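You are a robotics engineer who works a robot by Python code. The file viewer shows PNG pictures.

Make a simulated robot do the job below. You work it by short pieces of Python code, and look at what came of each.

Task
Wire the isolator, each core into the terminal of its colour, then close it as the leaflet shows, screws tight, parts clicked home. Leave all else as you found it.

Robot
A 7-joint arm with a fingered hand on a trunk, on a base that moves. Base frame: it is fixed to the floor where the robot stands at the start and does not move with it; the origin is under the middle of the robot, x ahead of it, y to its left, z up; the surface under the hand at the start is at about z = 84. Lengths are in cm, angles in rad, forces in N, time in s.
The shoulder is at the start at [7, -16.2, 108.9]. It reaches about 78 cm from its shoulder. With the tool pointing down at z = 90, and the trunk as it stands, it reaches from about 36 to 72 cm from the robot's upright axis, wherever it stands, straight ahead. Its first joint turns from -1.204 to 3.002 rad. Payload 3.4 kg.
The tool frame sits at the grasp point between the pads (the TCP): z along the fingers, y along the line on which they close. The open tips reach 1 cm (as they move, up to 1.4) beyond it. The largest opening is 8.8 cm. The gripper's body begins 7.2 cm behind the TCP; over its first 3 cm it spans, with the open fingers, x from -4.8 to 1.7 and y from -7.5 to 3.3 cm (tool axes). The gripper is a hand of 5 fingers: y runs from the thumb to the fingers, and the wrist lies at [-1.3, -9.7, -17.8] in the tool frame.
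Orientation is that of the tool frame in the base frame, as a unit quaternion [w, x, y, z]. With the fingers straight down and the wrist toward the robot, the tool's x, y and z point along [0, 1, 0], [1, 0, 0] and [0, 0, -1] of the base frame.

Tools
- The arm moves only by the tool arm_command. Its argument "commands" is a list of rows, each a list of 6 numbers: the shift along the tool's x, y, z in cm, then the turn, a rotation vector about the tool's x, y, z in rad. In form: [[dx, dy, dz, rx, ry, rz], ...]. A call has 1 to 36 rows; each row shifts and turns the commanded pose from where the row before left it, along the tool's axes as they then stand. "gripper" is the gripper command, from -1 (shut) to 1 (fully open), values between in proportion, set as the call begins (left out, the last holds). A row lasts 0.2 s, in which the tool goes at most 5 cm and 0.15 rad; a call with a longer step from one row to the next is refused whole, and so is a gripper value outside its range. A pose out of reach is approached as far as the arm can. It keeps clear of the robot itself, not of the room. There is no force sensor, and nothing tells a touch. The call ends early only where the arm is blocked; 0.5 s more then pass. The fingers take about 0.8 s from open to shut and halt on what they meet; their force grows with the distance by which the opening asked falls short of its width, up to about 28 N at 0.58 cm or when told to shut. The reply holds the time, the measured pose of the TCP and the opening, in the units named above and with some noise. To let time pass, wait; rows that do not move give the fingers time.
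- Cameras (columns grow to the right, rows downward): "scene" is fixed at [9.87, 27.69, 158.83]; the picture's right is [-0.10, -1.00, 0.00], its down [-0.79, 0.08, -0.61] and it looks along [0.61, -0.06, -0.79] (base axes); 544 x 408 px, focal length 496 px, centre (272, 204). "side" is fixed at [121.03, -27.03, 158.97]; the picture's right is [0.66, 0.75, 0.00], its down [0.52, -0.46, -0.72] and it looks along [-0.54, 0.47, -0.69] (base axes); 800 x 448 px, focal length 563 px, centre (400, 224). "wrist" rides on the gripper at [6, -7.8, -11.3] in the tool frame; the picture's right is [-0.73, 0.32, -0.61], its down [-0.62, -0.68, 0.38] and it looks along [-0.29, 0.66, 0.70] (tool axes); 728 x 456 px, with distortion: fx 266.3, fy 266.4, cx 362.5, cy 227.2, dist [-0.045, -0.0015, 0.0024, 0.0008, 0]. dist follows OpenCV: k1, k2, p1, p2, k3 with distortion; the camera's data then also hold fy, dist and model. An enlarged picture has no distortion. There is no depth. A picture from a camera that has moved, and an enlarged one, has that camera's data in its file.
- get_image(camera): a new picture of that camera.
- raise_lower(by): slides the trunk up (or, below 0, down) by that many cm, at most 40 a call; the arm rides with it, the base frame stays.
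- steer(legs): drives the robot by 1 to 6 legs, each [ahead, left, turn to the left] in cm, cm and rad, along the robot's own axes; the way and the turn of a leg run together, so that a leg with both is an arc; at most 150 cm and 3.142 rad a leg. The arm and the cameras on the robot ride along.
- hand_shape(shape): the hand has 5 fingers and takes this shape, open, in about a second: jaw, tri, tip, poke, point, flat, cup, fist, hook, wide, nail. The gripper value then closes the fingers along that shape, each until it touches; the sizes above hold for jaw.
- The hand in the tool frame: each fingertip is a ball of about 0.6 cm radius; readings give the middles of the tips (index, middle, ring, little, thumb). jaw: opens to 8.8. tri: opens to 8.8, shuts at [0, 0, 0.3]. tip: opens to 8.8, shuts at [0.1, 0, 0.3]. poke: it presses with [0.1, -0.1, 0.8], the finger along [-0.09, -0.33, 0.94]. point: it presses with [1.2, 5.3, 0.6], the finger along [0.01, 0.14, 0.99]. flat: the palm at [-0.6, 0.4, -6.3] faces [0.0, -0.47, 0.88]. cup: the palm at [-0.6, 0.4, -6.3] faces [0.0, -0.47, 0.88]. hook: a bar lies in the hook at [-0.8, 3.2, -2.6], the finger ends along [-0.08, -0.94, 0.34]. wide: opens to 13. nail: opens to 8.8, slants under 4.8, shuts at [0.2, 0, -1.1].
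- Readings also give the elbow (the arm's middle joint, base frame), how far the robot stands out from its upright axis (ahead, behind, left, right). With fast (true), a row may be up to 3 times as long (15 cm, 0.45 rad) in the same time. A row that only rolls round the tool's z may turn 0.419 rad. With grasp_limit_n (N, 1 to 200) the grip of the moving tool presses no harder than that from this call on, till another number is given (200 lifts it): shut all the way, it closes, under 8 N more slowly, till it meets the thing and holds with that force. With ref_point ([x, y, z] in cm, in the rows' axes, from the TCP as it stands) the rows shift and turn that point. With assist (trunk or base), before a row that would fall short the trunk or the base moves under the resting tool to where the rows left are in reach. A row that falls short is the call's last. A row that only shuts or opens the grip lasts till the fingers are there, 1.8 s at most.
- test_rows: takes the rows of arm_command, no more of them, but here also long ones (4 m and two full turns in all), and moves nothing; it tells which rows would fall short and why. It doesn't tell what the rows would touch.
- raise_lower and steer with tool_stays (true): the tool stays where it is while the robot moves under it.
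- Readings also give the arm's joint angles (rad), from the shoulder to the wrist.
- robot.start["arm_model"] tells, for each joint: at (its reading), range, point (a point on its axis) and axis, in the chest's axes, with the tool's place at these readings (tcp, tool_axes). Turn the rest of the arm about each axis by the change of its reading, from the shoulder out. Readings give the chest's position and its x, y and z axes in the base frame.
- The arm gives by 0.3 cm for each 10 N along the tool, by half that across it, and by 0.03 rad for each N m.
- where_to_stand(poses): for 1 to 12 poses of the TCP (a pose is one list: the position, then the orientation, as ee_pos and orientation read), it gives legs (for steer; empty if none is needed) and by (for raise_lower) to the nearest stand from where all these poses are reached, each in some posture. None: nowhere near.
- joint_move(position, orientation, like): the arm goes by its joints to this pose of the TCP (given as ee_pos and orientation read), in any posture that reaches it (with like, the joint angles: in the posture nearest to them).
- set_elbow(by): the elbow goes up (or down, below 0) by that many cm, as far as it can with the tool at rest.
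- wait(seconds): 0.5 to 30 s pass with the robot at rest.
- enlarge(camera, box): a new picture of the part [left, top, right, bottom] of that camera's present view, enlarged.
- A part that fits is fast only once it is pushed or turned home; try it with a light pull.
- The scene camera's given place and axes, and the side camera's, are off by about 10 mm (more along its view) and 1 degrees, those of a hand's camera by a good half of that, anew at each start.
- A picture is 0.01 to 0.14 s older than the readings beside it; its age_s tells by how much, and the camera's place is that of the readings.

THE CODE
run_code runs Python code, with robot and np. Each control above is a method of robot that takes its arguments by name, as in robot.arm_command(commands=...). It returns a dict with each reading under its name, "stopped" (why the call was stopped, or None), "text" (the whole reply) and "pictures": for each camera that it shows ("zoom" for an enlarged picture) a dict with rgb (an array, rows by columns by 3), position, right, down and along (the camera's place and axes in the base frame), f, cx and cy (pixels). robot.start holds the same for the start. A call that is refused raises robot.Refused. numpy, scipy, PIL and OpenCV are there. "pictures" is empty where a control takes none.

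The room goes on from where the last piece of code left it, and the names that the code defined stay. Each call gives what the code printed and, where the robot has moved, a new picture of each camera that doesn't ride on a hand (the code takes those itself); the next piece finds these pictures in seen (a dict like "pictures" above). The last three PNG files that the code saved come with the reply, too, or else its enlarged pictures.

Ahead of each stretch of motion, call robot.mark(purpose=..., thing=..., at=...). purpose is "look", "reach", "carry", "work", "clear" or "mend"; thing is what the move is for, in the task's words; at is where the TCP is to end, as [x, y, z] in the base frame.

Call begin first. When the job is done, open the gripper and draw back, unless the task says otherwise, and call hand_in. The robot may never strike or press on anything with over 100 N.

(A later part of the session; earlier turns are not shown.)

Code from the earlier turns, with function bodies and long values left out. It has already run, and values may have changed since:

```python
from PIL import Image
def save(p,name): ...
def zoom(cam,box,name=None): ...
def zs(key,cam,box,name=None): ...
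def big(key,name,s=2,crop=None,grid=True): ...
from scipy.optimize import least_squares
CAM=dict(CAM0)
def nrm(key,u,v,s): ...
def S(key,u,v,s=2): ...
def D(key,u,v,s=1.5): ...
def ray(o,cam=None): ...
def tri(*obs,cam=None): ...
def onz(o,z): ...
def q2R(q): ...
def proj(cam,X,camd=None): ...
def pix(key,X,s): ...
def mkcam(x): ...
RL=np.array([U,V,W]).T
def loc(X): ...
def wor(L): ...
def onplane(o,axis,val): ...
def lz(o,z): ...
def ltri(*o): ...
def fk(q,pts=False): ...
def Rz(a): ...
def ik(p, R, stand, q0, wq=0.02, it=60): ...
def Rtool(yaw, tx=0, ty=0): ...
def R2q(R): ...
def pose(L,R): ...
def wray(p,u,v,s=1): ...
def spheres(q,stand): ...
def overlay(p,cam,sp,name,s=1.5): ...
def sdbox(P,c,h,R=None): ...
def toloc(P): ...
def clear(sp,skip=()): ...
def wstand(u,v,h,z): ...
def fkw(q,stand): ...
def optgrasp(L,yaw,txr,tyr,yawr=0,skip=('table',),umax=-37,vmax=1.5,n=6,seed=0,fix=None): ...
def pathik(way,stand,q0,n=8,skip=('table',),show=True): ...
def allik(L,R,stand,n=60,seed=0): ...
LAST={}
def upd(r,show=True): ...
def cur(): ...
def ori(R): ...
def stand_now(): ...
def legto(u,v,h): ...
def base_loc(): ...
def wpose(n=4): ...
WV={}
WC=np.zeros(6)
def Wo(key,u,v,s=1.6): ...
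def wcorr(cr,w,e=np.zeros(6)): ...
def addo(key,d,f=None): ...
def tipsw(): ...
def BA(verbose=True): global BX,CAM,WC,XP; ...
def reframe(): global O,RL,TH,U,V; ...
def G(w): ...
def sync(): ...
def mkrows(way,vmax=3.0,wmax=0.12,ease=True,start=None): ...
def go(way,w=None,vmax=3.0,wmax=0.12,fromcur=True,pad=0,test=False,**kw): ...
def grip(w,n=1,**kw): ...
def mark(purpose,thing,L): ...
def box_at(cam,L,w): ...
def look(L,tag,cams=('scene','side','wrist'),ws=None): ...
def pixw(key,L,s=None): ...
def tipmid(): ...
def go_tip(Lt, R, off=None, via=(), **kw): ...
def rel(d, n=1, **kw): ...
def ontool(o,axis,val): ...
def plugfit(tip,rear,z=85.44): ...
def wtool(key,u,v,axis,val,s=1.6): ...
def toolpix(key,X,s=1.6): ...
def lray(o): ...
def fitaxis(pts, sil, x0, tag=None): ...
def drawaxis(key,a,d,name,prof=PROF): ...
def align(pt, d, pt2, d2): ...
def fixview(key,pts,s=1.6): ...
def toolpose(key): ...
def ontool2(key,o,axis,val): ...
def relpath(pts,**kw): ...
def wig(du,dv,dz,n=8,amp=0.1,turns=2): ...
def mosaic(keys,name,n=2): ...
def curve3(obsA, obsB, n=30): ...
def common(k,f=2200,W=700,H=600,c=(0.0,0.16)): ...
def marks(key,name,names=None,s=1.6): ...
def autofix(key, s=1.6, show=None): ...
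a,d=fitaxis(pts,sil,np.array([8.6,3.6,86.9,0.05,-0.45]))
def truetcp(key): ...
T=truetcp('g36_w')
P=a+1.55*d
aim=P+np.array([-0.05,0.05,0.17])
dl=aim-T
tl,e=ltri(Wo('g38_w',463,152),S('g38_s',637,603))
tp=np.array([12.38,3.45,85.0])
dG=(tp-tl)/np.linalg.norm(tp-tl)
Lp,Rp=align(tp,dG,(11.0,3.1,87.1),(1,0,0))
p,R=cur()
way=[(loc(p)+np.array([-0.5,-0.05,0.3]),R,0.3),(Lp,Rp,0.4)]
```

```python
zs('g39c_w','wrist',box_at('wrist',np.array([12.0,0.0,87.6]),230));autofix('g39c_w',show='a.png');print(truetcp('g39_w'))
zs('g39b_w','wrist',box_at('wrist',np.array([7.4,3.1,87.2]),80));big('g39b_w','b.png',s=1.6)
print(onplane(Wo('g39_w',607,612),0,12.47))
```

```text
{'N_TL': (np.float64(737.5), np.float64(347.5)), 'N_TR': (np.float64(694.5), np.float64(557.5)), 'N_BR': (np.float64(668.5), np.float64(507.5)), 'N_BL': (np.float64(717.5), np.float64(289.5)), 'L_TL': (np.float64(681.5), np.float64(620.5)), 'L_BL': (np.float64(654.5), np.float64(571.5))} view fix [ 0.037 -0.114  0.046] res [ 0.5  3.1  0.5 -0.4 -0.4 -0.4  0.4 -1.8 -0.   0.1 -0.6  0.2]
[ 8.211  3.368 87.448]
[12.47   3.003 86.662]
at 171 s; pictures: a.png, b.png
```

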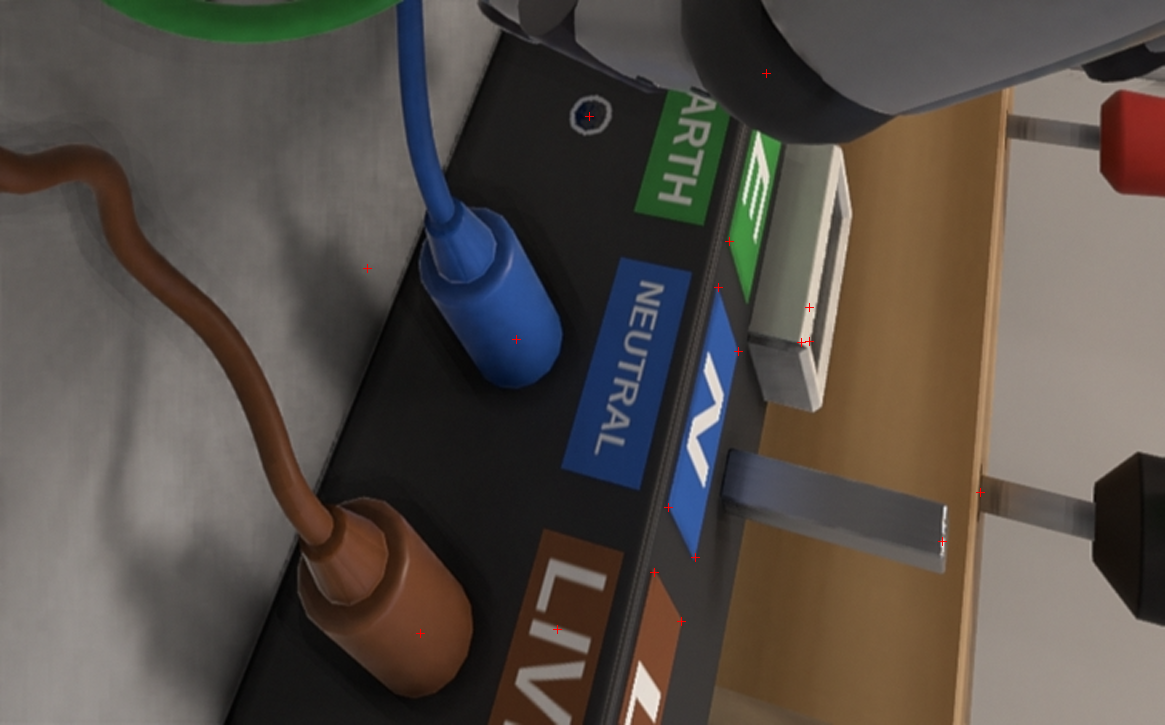

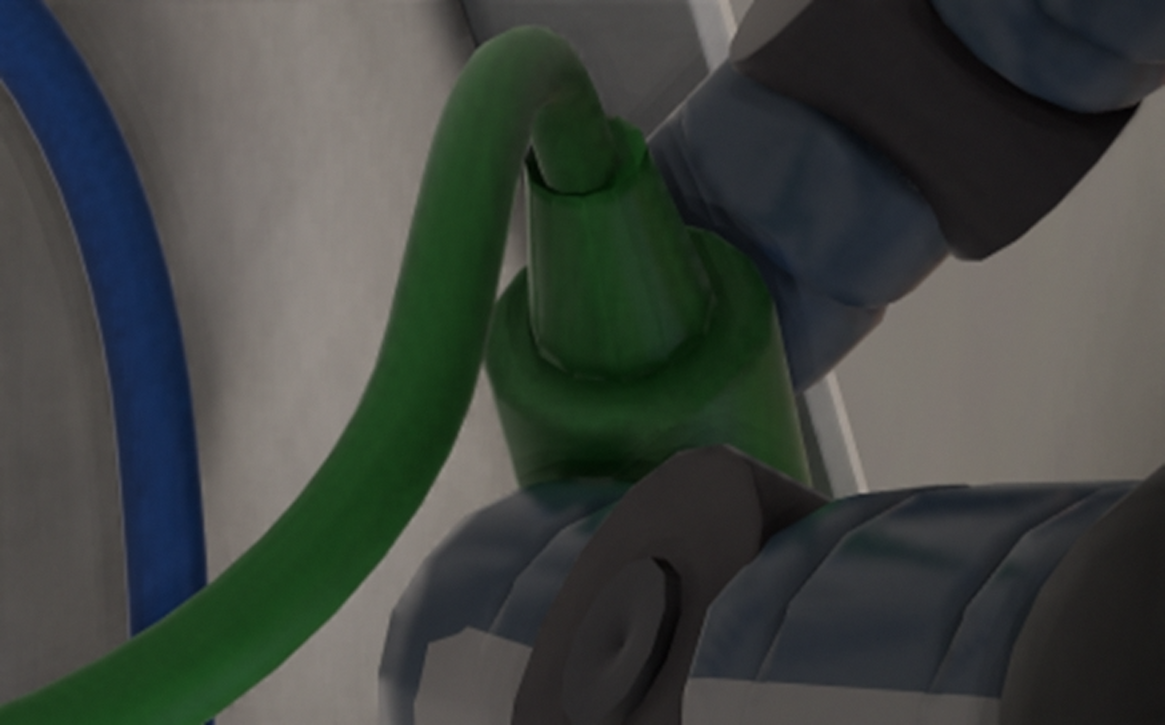

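```python
pts=[(0,Wo('g39b_w',586,153)),(0.87,Wo('g39b_w',624,320)),(4.33,D('g39_d',811,402)),(2.97,D('g39_d',670,347))]
sil=[(0.53,D('g39_d',490,214)),(0.53,D('g39_d',685,287)),(0.53,D('g39_d',560,372)),(0.53,D('g39_d',642,403)),(0.53,Wo('g39b_w',491,385)),(0.53,Wo('g39b_w',519,485)),(0.53,Wo('g39b_w',777,315)),(0.53,Wo('g39b_w',810,478))]
a,d=fitaxis(pts,sil,np.array([6.7,3.2,87.2,0.,0.]))
drawaxis('g39_d',a,d,'a.png');drawaxis('g39b_w',a,d,'b.png')
T=truetcp('g39_w');p,R=toolpose('g39_w');Rl=RL.T@R;s_=(T-a)@d;print('s',s_,'TCP off axis',T-a-s_*d,'in tool',Rl.T@(a+s_*d-T))
```

```text
rear [ 6.717  3.345 87.329] tip [11.031  3.205 86.988] yaw,pitch [-1.9 -4.5] sd [2.4 1.9] res 0.05
s 1.4781458625806698 TCP off axis [0.021 0.072 0.235] in tool [ 0.154 -0.079  0.176]
at 171 s; pictures: a.png, b.png
```

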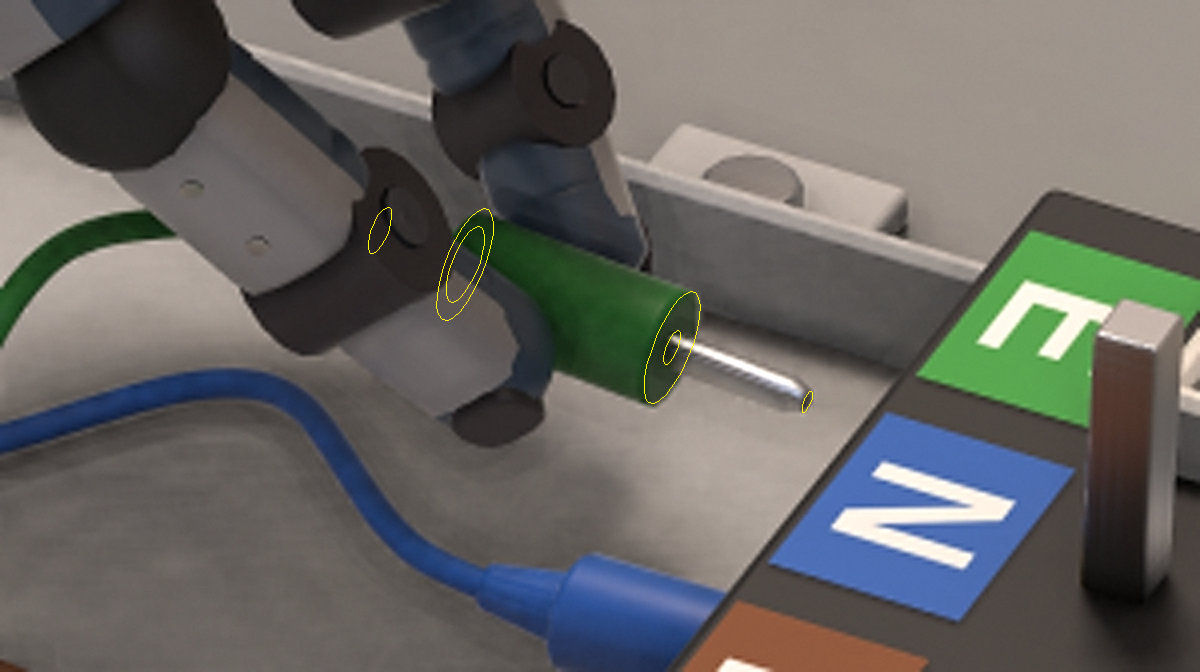

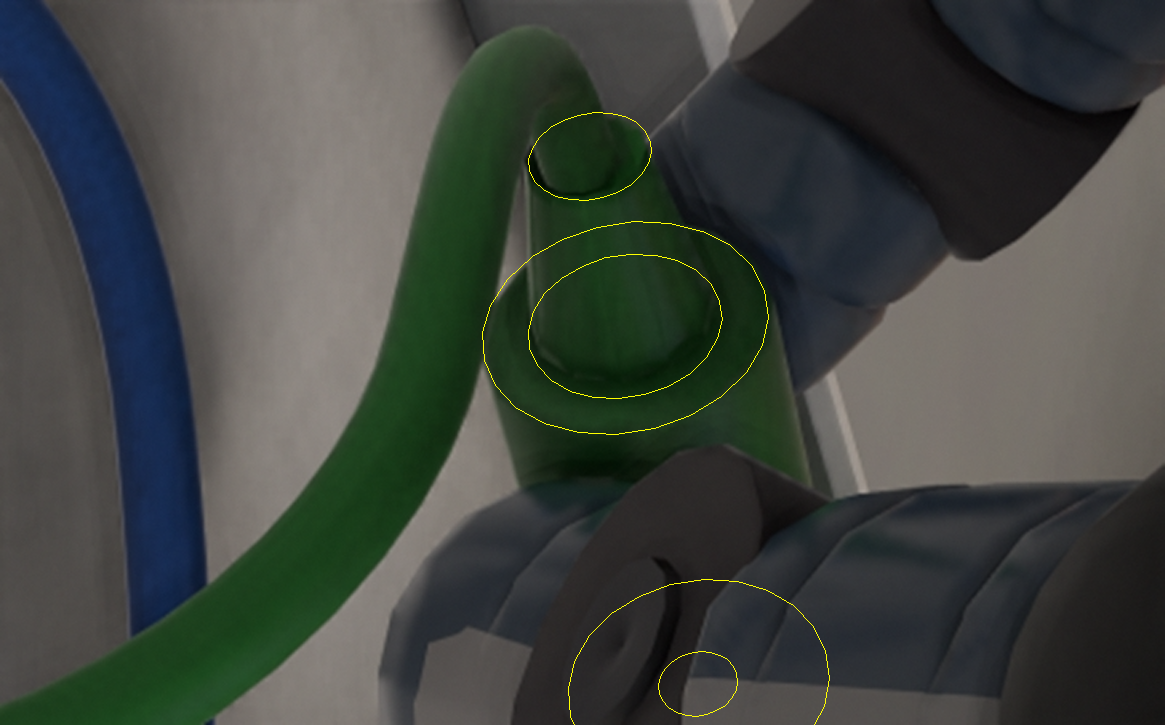

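```python
def fit2(pts,sil,x0,soff=0.04):
    # as fitaxis, but each camera may be off by a small shift; picks weighted by their size in cm
    cams=sorted({o[0] for _,o in pts}|{o[0] for _,o in sil});sg={c:(0.008 if c.startswith('w') else 0.018) for c in cams}
    def ax(x): return x[:3],np.array([np.cos(x[3])*np.cos(x[4]),np.sin(x[3])*np.cos(x[4]),np.sin(x[4])])
    def res(x):
        a,d=ax(x);r=[];off={c:x[7+3*i:10+3*i] for i,c in enumerate(cams)};dr,ds=x[5],x[6]
        for s,o in pts:
            c,e=lray(o);w=a+s*d-c-off[o[0]];perp=np.cross(d,e);perp/=np.linalg.norm(perp);al=np.cross(e,perp)
            r+=[w@perp/sg[o[0]],w@al/(0.04)]
        for rad,o in sil:
            c,e=lray(o);n=np.cross(d,e);r.append((abs((a-c-off[o[0]])@n)/np.linalg.norm(n)-rad-dr)/sg[o[0]])
        return np.r_[r,x[7:]/soff,dr/0.02,ds]
    s=least_squares(res,np.r_[x0,0,0,np.zeros(3*len(cams))]);a,d=ax(s.x);cov=np.linalg.inv(s.jac.T@s.jac)
    print('rear',a,'tip',a+4.33*d,'yaw,pitch',np.degrees(s.x[3:5]).round(1),'sd',np.degrees(np.sqrt(np.diag(cov))[3:5]).round(1),'res',np.abs(s.fun).max().round(1))
    return a,d
a,d=fit2(pts,sil,np.array([6.7,3.2,87.2,0.,0.]))
```

```text
rear [ 6.737  3.358 87.273] tip [11.058  3.172 87.077] yaw,pitch [-2.5 -2.6] sd [1.8 1.1] res 1.0
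at 171 s; pictures: none, as the robot has not moved
```

```python
tipG=np.array([11.06,3.165,87.09]);yw,pt_=np.radians(-2.3),np.radians(-2.3);dG=np.array([np.cos(yw)*np.cos(pt_),np.sin(yw)*np.cos(pt_),np.sin(pt_)])
tipT=(RL.T@toolpose('g39_w')[1]).T@(tipG-truetcp('g39_w'));print('pin in tool',tipT)
Lp,Rp=align(tipG,dG,(12.2,2.99,86.64),(1,0,0));print(Lp,ori(Rp))
go([(Lp+np.array([-0.6,0,0.08]),Rp,0.4),(Lp,Rp,0.3)],vmax=0.4,wmax=0.05)
look(np.array([10.3,3,86.6]),'g40',cams=('side','wrist'),ws={'side':50,'wrist':130,'scene':60})
zs('g40c_w','wrist',box_at('wrist',np.array([12.0,0.0,87.6]),230));autofix('g40c_w',show='c.png');T=truetcp('g40_w');print(T,'pin',T+RL.T@toolpose('g40_w')[1]@tipT)
```

```text
pin in tool [-2.113 -0.309  1.93 ]
[ 9.347  2.94  86.728] [ 94.3  -1.8 -37.6]
t 172.3 stop None L [ 9.354  3.142 86.703] ori [ 94.7  -1.5 -37.6] grip 0.56 q [ 1.46  0.63 -1.7   1.89  0.92 -0.6  -0.24] elb [ -9. -32. 106.]
{'N_TL': (np.float64(735.5), np.float64(376.5)), 'N_TR': (np.float64(689.5), np.float64(587.5)), 'N_BR': (np.float64(670.5), np.float64(522.5)), 'N_BL': (np.float64(723.5), np.float64(301.5)), 'L_TL': (np.float64(674.5), np.float64(650.5)), 'L_BL': (np.float64(655.5), np.float64(591.5))} view fix [-0.024 -0.078  0.06 ] res [ 0.  -0.4  0.3 -0.6 -0.   0.9 -0.5 -1.3  0.5  1.9 -0.2 -0.6]
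[ 9.209  3.086 86.839] pin [12.076  3.009 86.586]
at 172 s; pictures: scene, side, a.png, b.png, c.png
```

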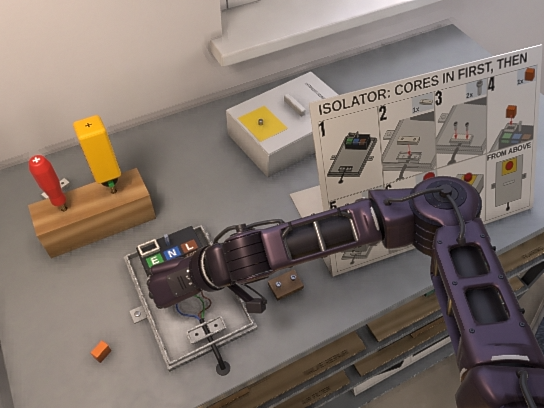

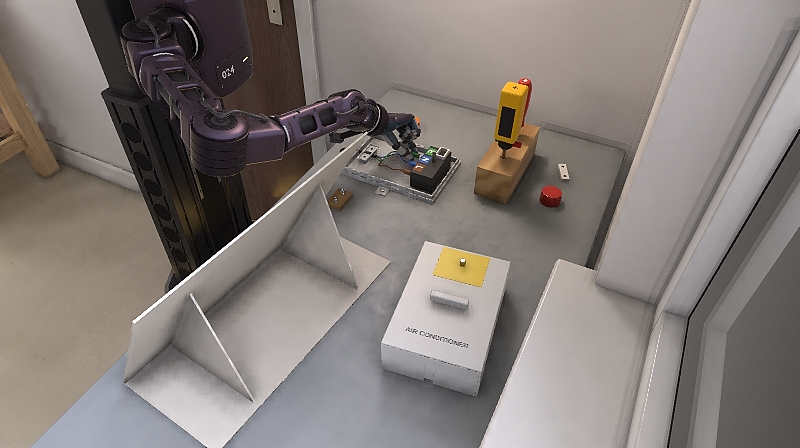

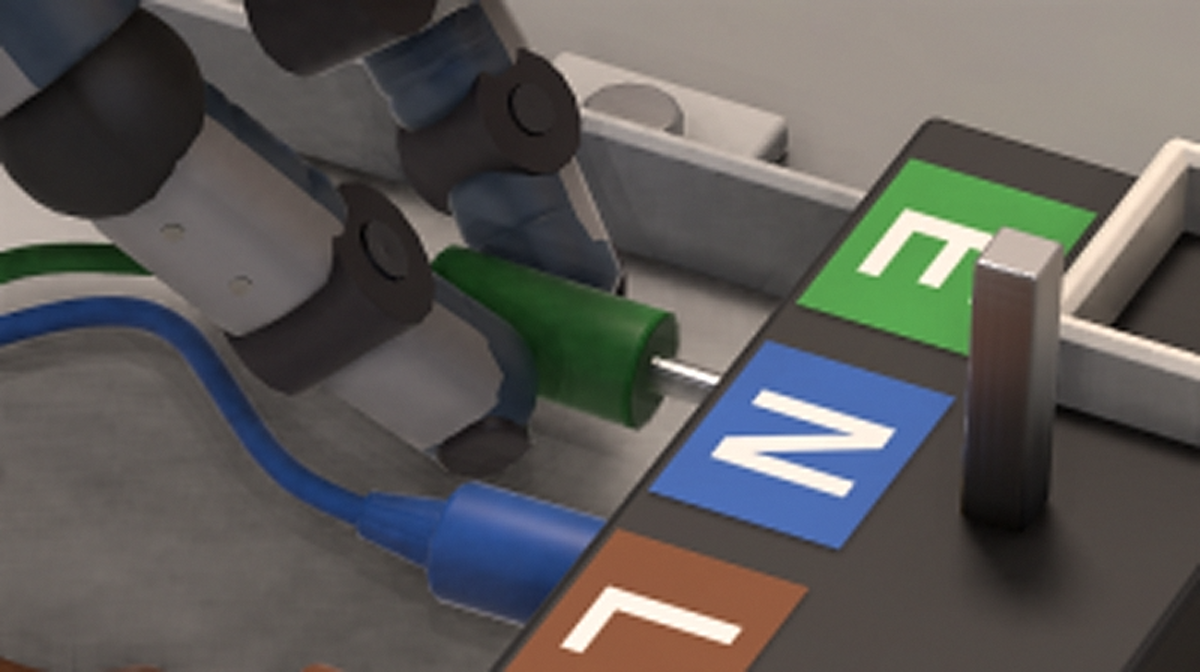

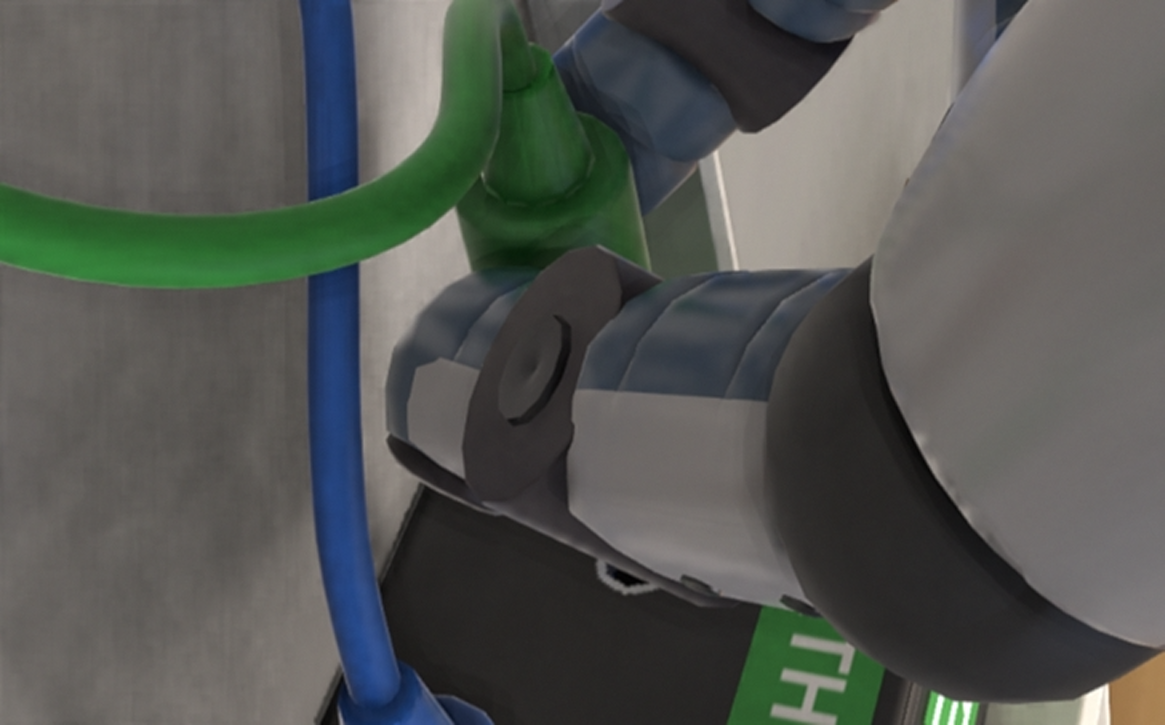

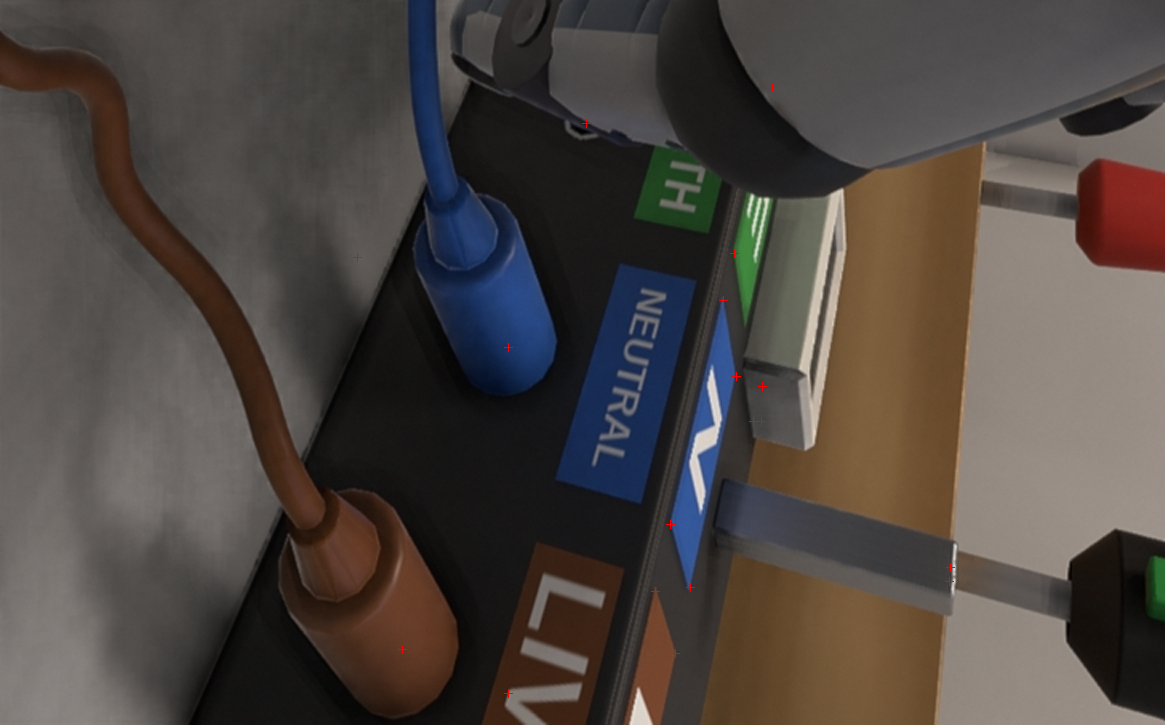

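```python
print(onplane(D('g40_d',652,369),1,3.01), pixw('g40_w',np.array([12.47,2.99,86.64])))
pts=[(0,Wo('g40_w',518,68)),(0.87,Wo('g40_w',540,174)),(2.97,D('g40_d',652,369)),(3.6,D('g40_d',712,388))]
sil=[(0.53,D('g40_d',470,249)),(0.53,D('g40_d',665,311)),(0.53,D('g40_d',540,397)),(0.53,D('g40_d',626,425)),(0.53,Wo('g40_w',458,215)),(0.53,Wo('g40_w',472,270)),(0.53,Wo('g40_w',633,170)),(0.53,Wo('g40_w',651,268))]
a,d=fit2(pts,sil,np.array([7.7,3.,86.6,0.,0.]))
```

```text
[10.793  3.01  86.601] [635. 564.]
rear [ 7.76   2.993 86.663] tip [12.086  3.1   86.519] yaw,pitch [ 1.4 -1.9] sd [2.1 1.3] res 0.8
at 172 s; pictures: none, as the robot has not moved
```

```python
mark('work','green core',(11.3,3,86.8))
relpath([(0.2,-0.04,0.08),(0.4,-0.04,0.08),(0.6,-0.04,0.08),(0.8,-0.04,0.08),(1.0,-0.04,0.08)])
print(LAST['fingertips'])
look(np.array([10.3,3,86.6]),'g41',cams=('side','wrist'),ws={'side':50,'wrist':130,'scene':60})
zs('g41c_w','wrist',box_at('wrist',np.array([12.0,0.0,87.6]),230));autofix('g41c_w');T=truetcp('g41_w');print(T,'pin',T+RL.T@toolpose('g41_w')[1]@tipT)
Image.fromarray(np.hstack([common('g40_w'),common('g41_w')])).save('c.png')
```

```text
t 173.6 stop None L [10.246  3.026 86.983] ori [ 94.7  -1.5 -37.5] grip 0.57 q [ 1.48  0.62 -1.72  1.84  0.97 -0.57 -0.28] elb [ -8. -32. 106.]
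[[0.05, 0.91, 0.31], [-0.76, -0.25, -4.81], [-2.03, -0.37, -5.41], [-3.14, -0.54, -5.8], [0.17, -1.01, 0.19]]
{'N_TL': (np.float64(733.5), np.float64(395.5)), 'N_TR': (np.float64(682.5), np.float64(611.5)), 'N_BR': (np.float64(660.5), np.float64(542.5)), 'N_BL': (np.float64(718.5), np.float64(315.5)), 'L_TL': (np.float64(666.5), np.float64(675.5)), 'L_BL': (np.float64(643.5), np.float64(609.5))} view fix [-0.023  0.039  0.134] res [-0.8  0.8  0.3 -0.8  0.3 -1.1 -0.3 -1.   0.3  2.   0.6 -0. ]
[10.063  3.059 87.009] pin [12.93   2.984 86.756]
at 174 s; pictures: scene, side, a.png, b.png, c.png
```

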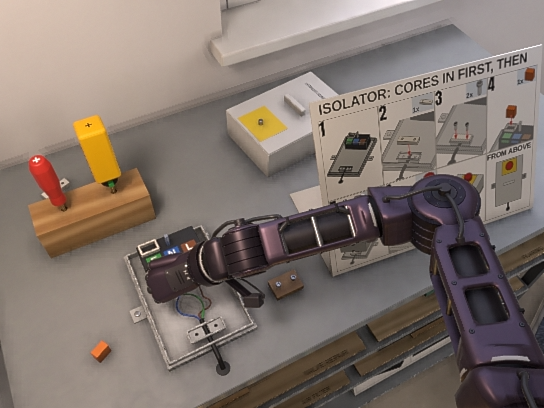

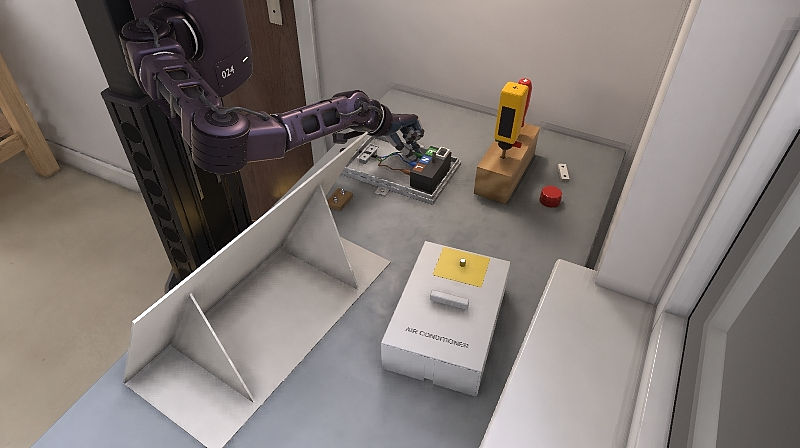

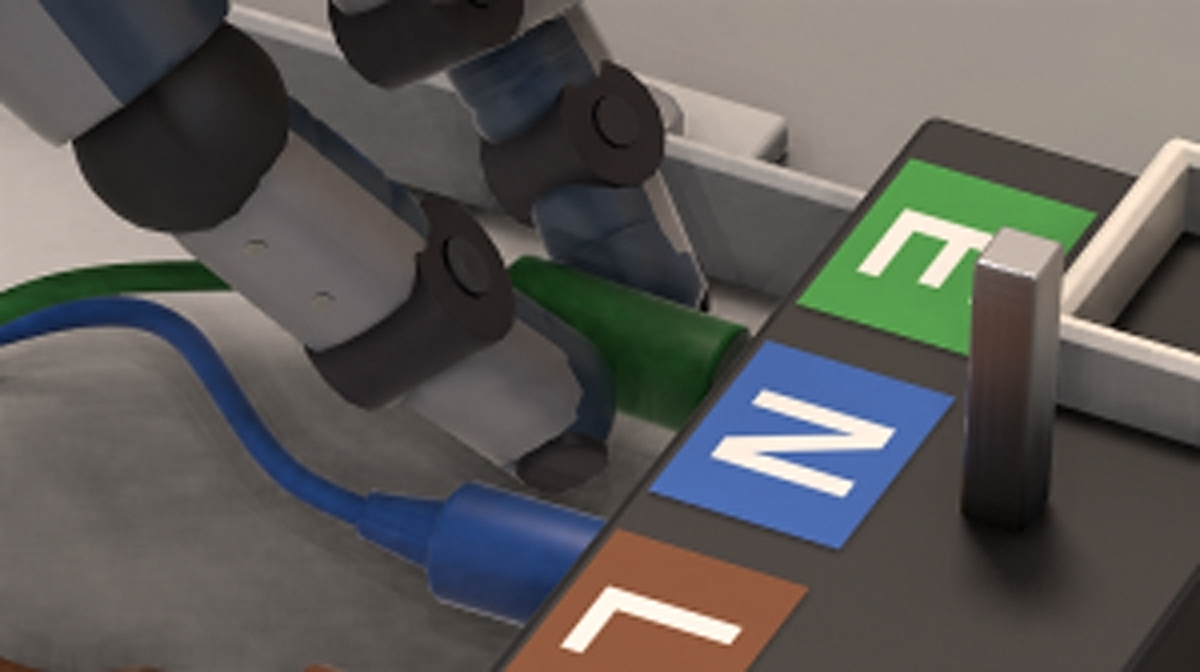

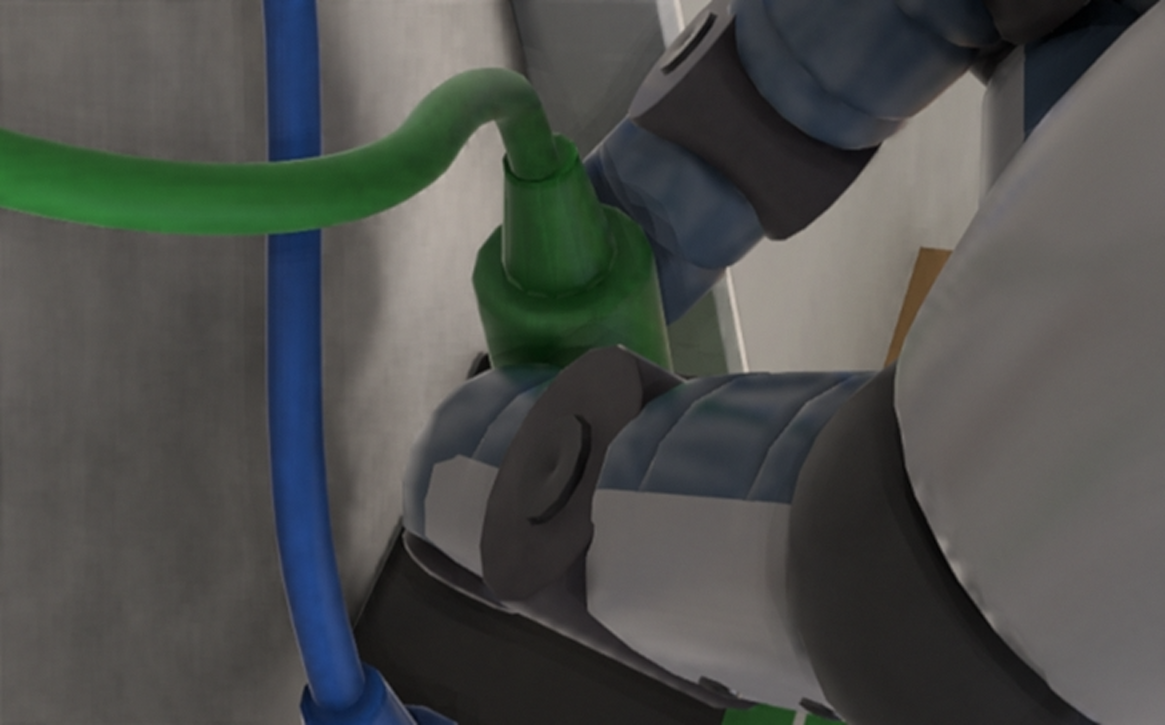

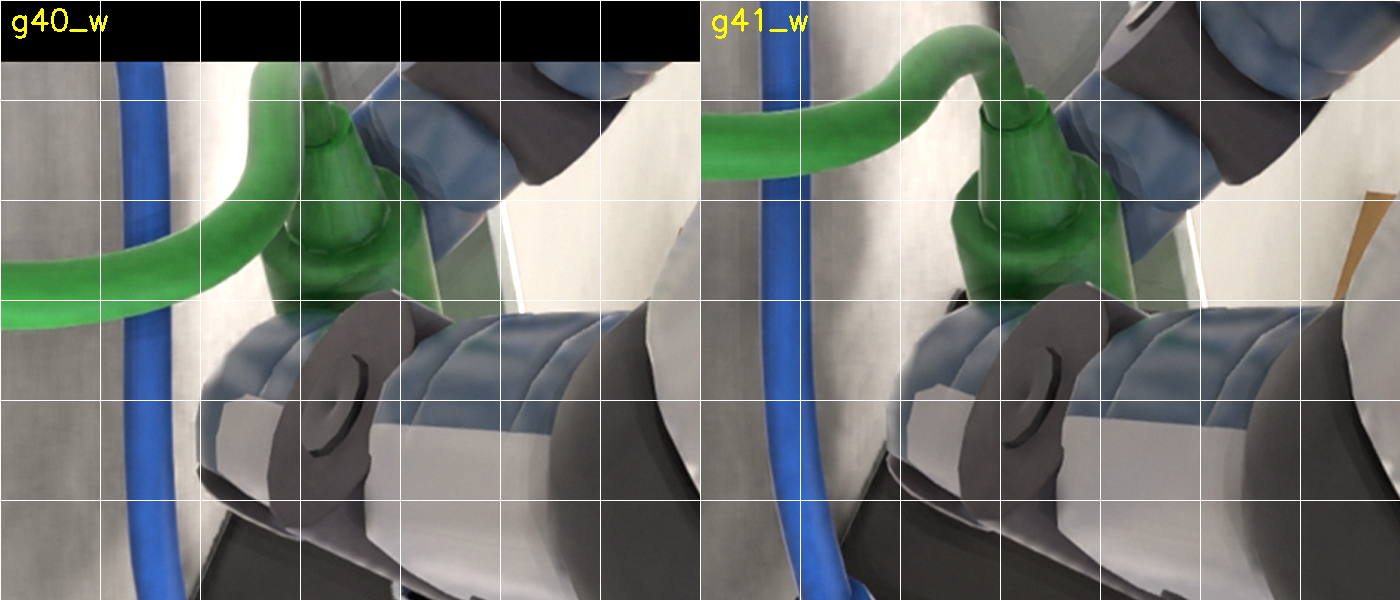

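```python
pts=[(0,Wo('g41_w',542,157)),(0.87,Wo('g41_w',562,266)),(2.97,D('g41_d',722,385))]
sil=[(0.53,D('g41_d',535,258)),(0.53,D('g41_d',735,326)),(0.53,D('g41_d',625,410)),(0.53,D('g41_d',675,430)),(0.53,Wo('g41_w',476,300)),(0.53,Wo('g41_w',492,365)),(0.53,Wo('g41_w',654,260)),(0.53,Wo('g41_w',673,370))]
a,d=fit2(pts,sil,np.array([8.5,3.,86.6,0.,0.]))
r=upd(robot.arm_command(commands=[[0.]*6]*2,grasp_limit_n=12));print(LAST['fingertips'])
look(np.array([10.3,3,86.6]),'g42',cams=('side','wrist'),ws={'side':50,'wrist':130,'scene':60})
Image.fromarray(np.hstack([common('g41_w'),common('g42_w')])).save('c.png')
```

```text
rear [ 8.489  2.977 86.83 ] tip [12.816  2.953 86.681] yaw,pitch [-0.3 -2. ] sd [2.2 1.3] res 2.2
t 174.3 stop None L [10.22   2.961 86.883] ori [ 94.7  -1.4 -37.6] grip 0.44 q [ 1.48  0.62 -1.72  1.84  0.97 -0.57 -0.28] elb [ -8. -32. 106.]
[[0.12, 0.79, 0.42], [-0.74, -0.21, -4.84], [-2.03, -0.37, -5.41], [-3.04, -0.42, -5.86], [0.04, -0.87, 0.18]]
at 174 s; pictures: scene, side, a.png, b.png, c.png
```

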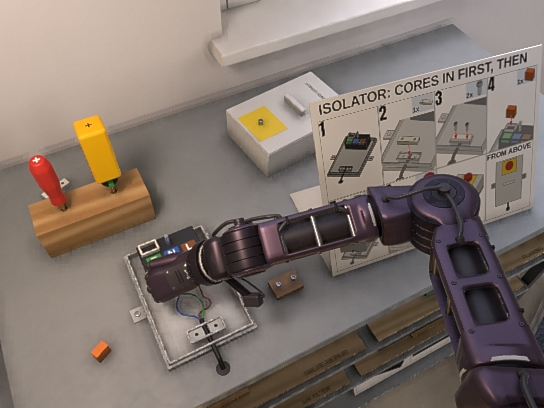

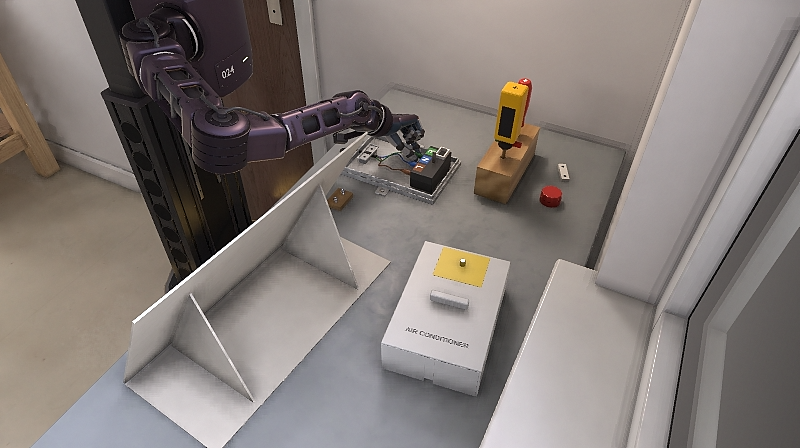

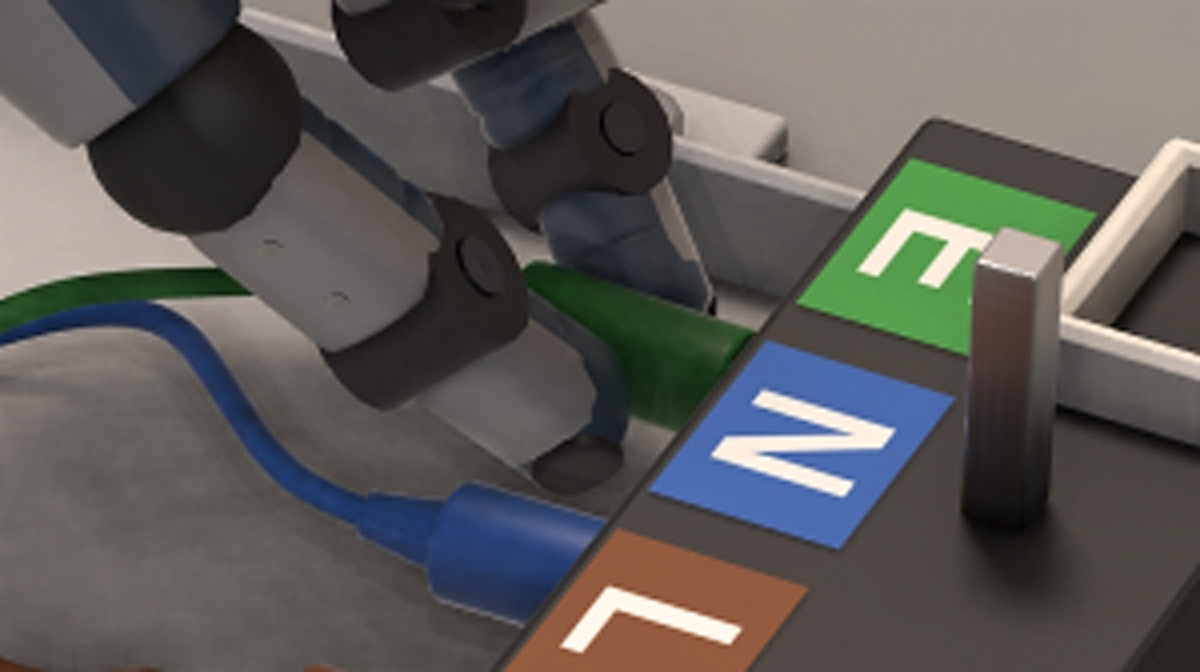

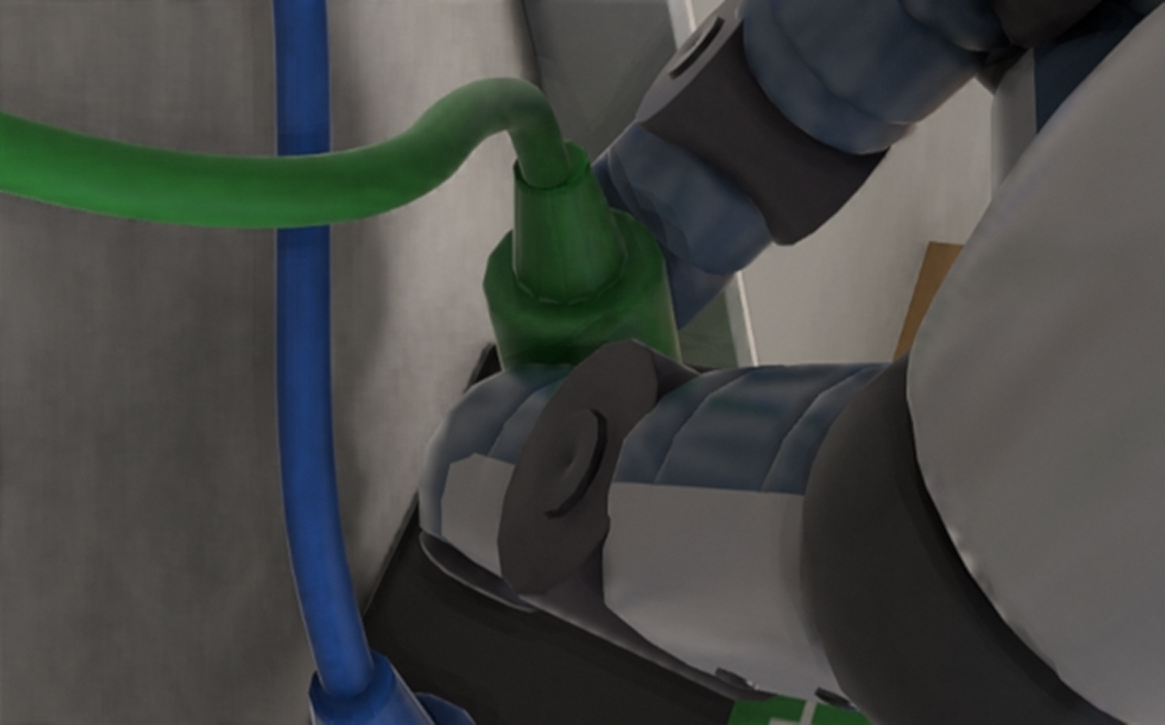

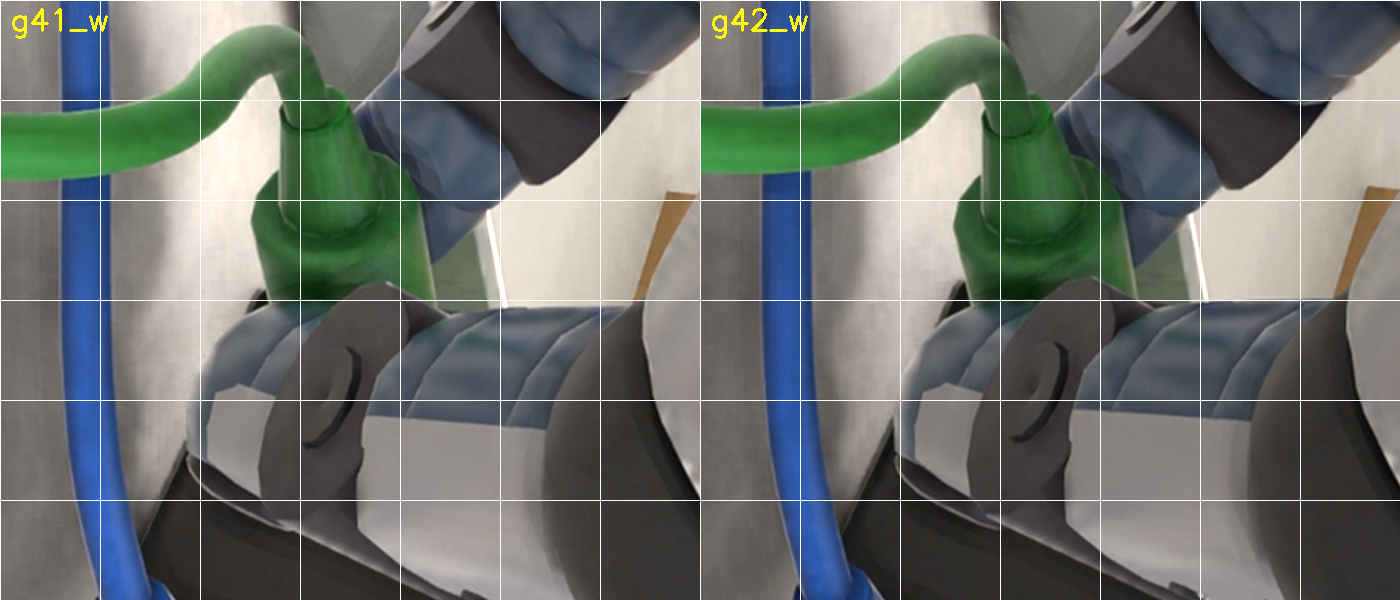

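```python
r=relpath([(0.0,0.02,-0.05),(0.15,0.03,-0.1),(0.35,0.03,-0.12)],grasp_limit_n=20);print(LAST['fingertips'])
look(np.array([10.3,3,86.6]),'g43',cams=('side','wrist'),ws={'side':50,'wrist':130,'scene':60})
zs('g43c_w','wrist',box_at('wrist',np.array([12.0,0.0,87.6]),230));autofix('g43c_w');T=truetcp('g43_w');print(T)
Image.fromarray(np.hstack([common('g42_w'),common('g43_w')])).save('c.png')
```

```text
t 175.2 stop None L [10.445  3.063 86.633] ori [ 94.7  -1.4 -37.6] grip 0.37 q [ 1.48  0.61 -1.72  1.83  0.98 -0.56 -0.29] elb [ -8. -31. 106.]
[[0.12, 0.79, 0.42], [-0.74, -0.21, -4.84], [-2.07, -0.3, -5.55], [-3.07, -0.41, -5.9], [0.04, -0.87, 0.18]]
{'N_TL': (np.float64(731.5), np.float64(387.5)), 'N_TR': (np.float64(681.5), np.float64(601.5)), 'N_BR': (np.float64(660.5), np.float64(529.5)), 'N_BL': (np.float64(718.5), np.float64(300.5)), 'L_TL': (np.float64(666.5), np.float64(667.5)), 'L_BL': (np.float64(643.5), np.float64(598.5))} view fix [ 0.004 -0.062  0.152] res [ 0.3 -1.9  0.5 -0.4  0.2  0.2 -0.4  0.2 -0.3  1.4  0.4  0.3]
[10.362  3.044 86.859]
at 175 s; pictures: scene, side, a.png, b.png, c.png
```

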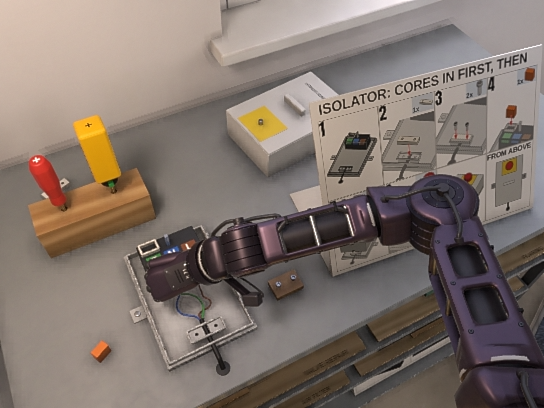

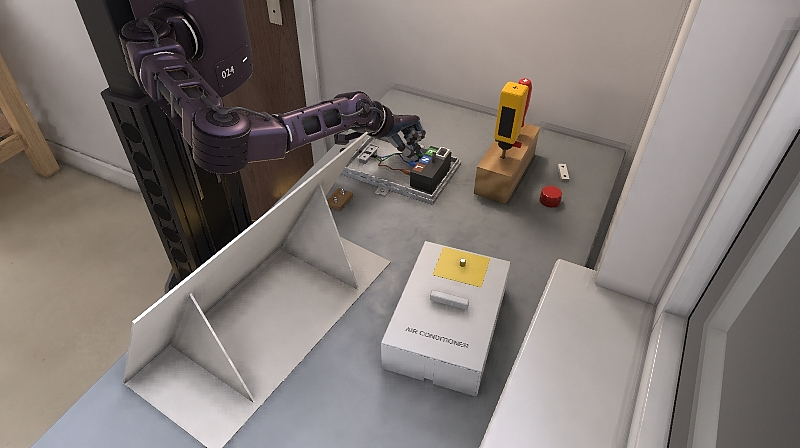

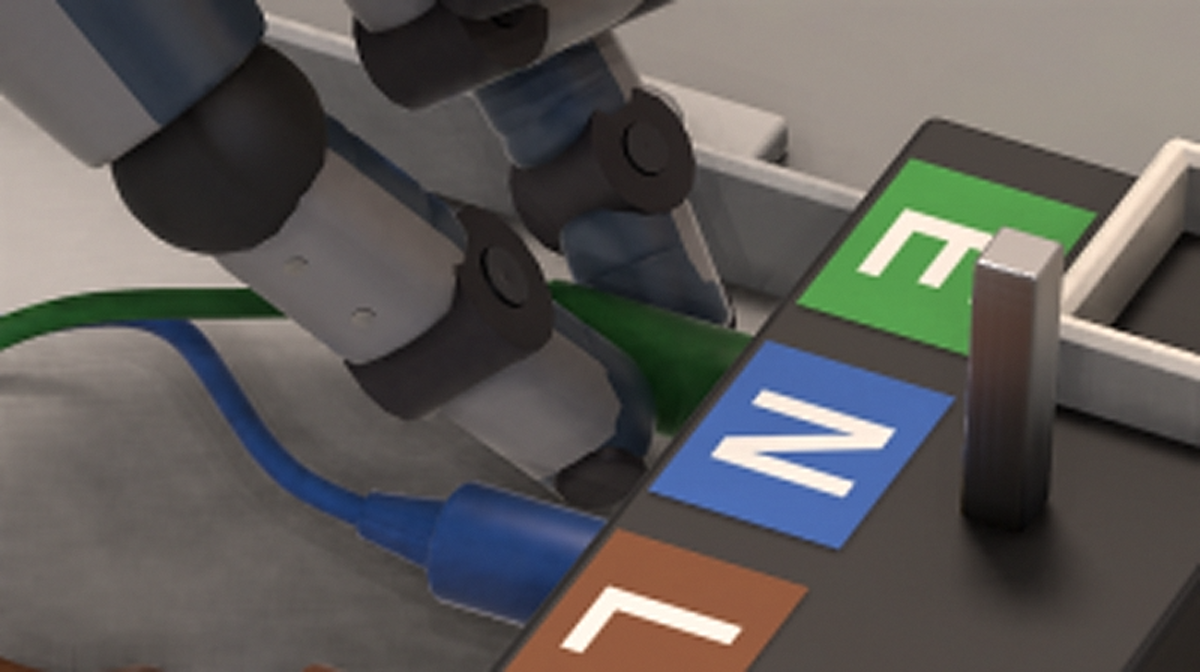

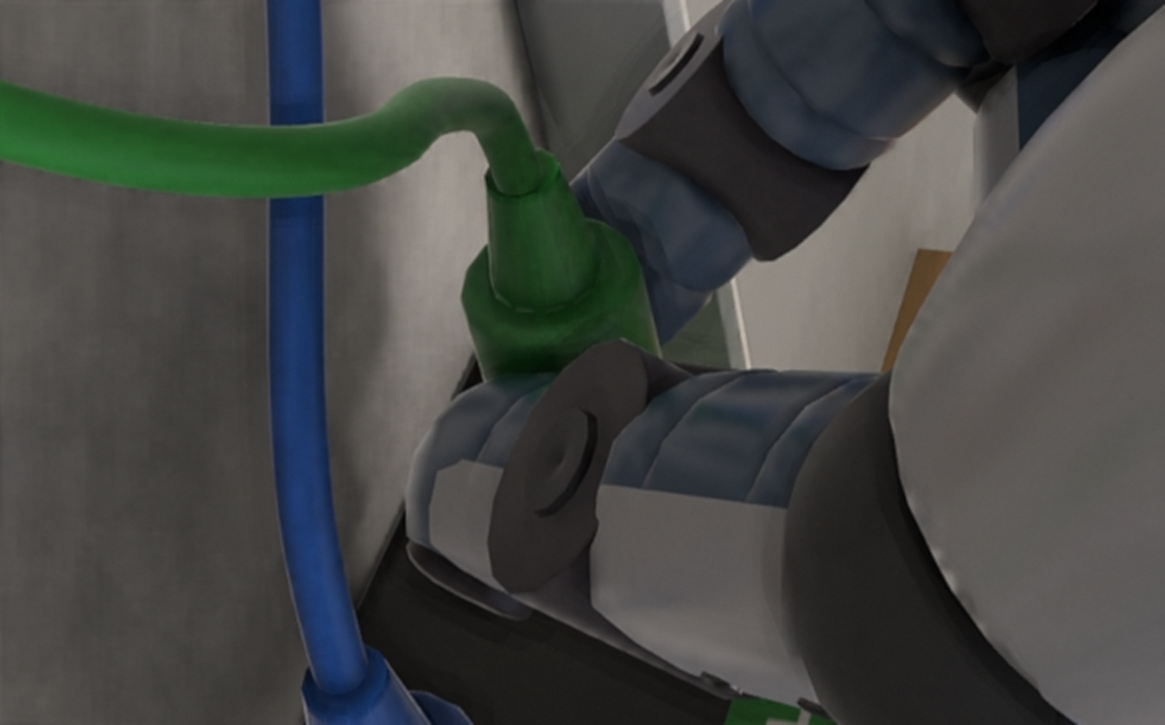

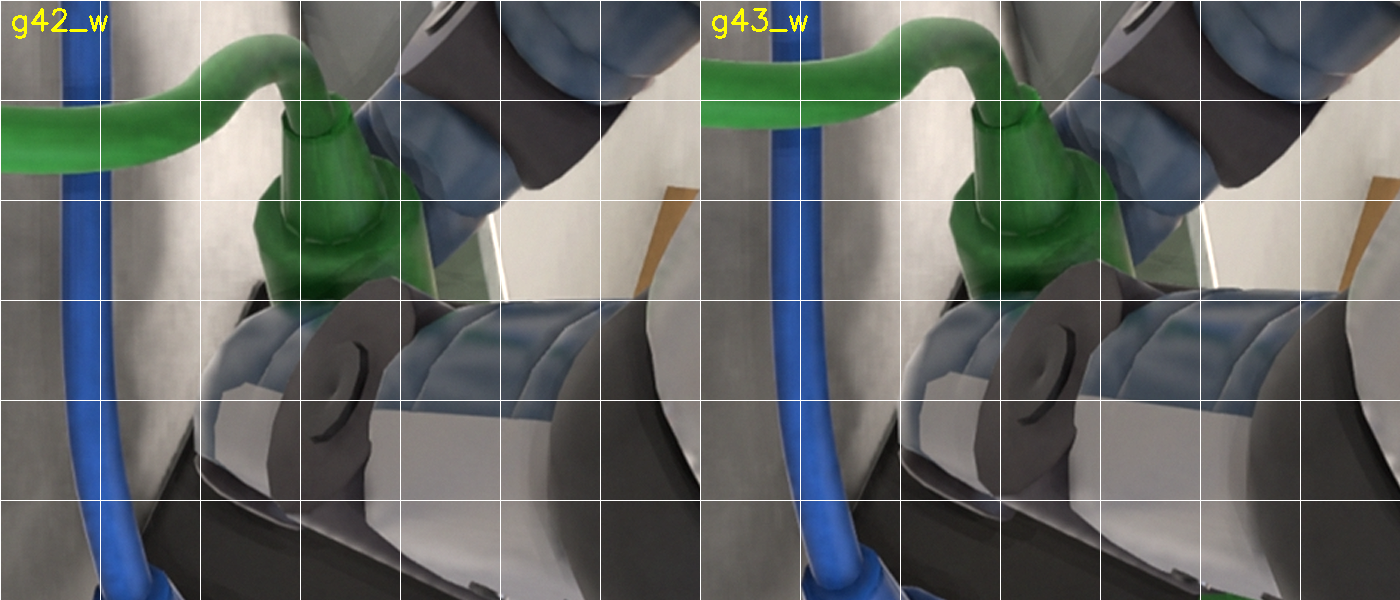

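```python
print('tail',onplane(Wo('g43_w',523,174),1,3.0),lz(Wo('g43_w',523,174),86.62))
r=relpath([(0.2*i,0,-0.02*i) for i in range(1,7)]+[(1.3,0,-0.13)],grasp_limit_n=24);print(LAST['fingertips'])
look(np.array([10.5,3,86.6]),'g44',cams=('side','wrist'),ws={'side':50,'wrist':130,'scene':60})
zs('g44c_w','wrist',box_at('wrist',np.array([12.0,0.0,87.6]),230));autofix('g44c_w');T=truetcp('g44_w');print(T)
Image.fromarray(np.hstack([common('g43_w'),common('g44_w')])).save('c.png')
```

```text
tail [ 8.779  3.    86.618] [ 8.776  2.997 86.62 ]
t 176.7 stop None L [11.221  2.952 86.763] ori [ 94.8  -1.5 -37.3] grip 0.31 q [ 1.49  0.6  -1.74  1.78  1.04 -0.53 -0.34] elb [ -8. -31. 107.]
[[0.12, 0.79, 0.42], [-0.74, -0.21, -4.84], [-2.07, -0.3, -5.55], [-3.07, -0.41, -5.9], [0.17, -0.85, 0.15]]
{'N_TL': (np.float64(746.5), np.float64(411.5)), 'N_TR': (np.float64(693.5), np.float64(630.5)), 'N_BR': (np.float64(668.5), np.float64(548.5)), 'N_BL': (np.float64(730.5), np.float64(318.5)), 'L_BL': (np.float64(650.5), np.float64(621.5))} view fix [-0.049 -0.012  0.124] res [-0.2 -2.1 -0.2 -0.3  0.4  2.1  0.1 -1.3  0.3  0.8]
[11.231  3.083 86.929]
at 177 s; pictures: scene, side, a.png, b.png, c.png
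```

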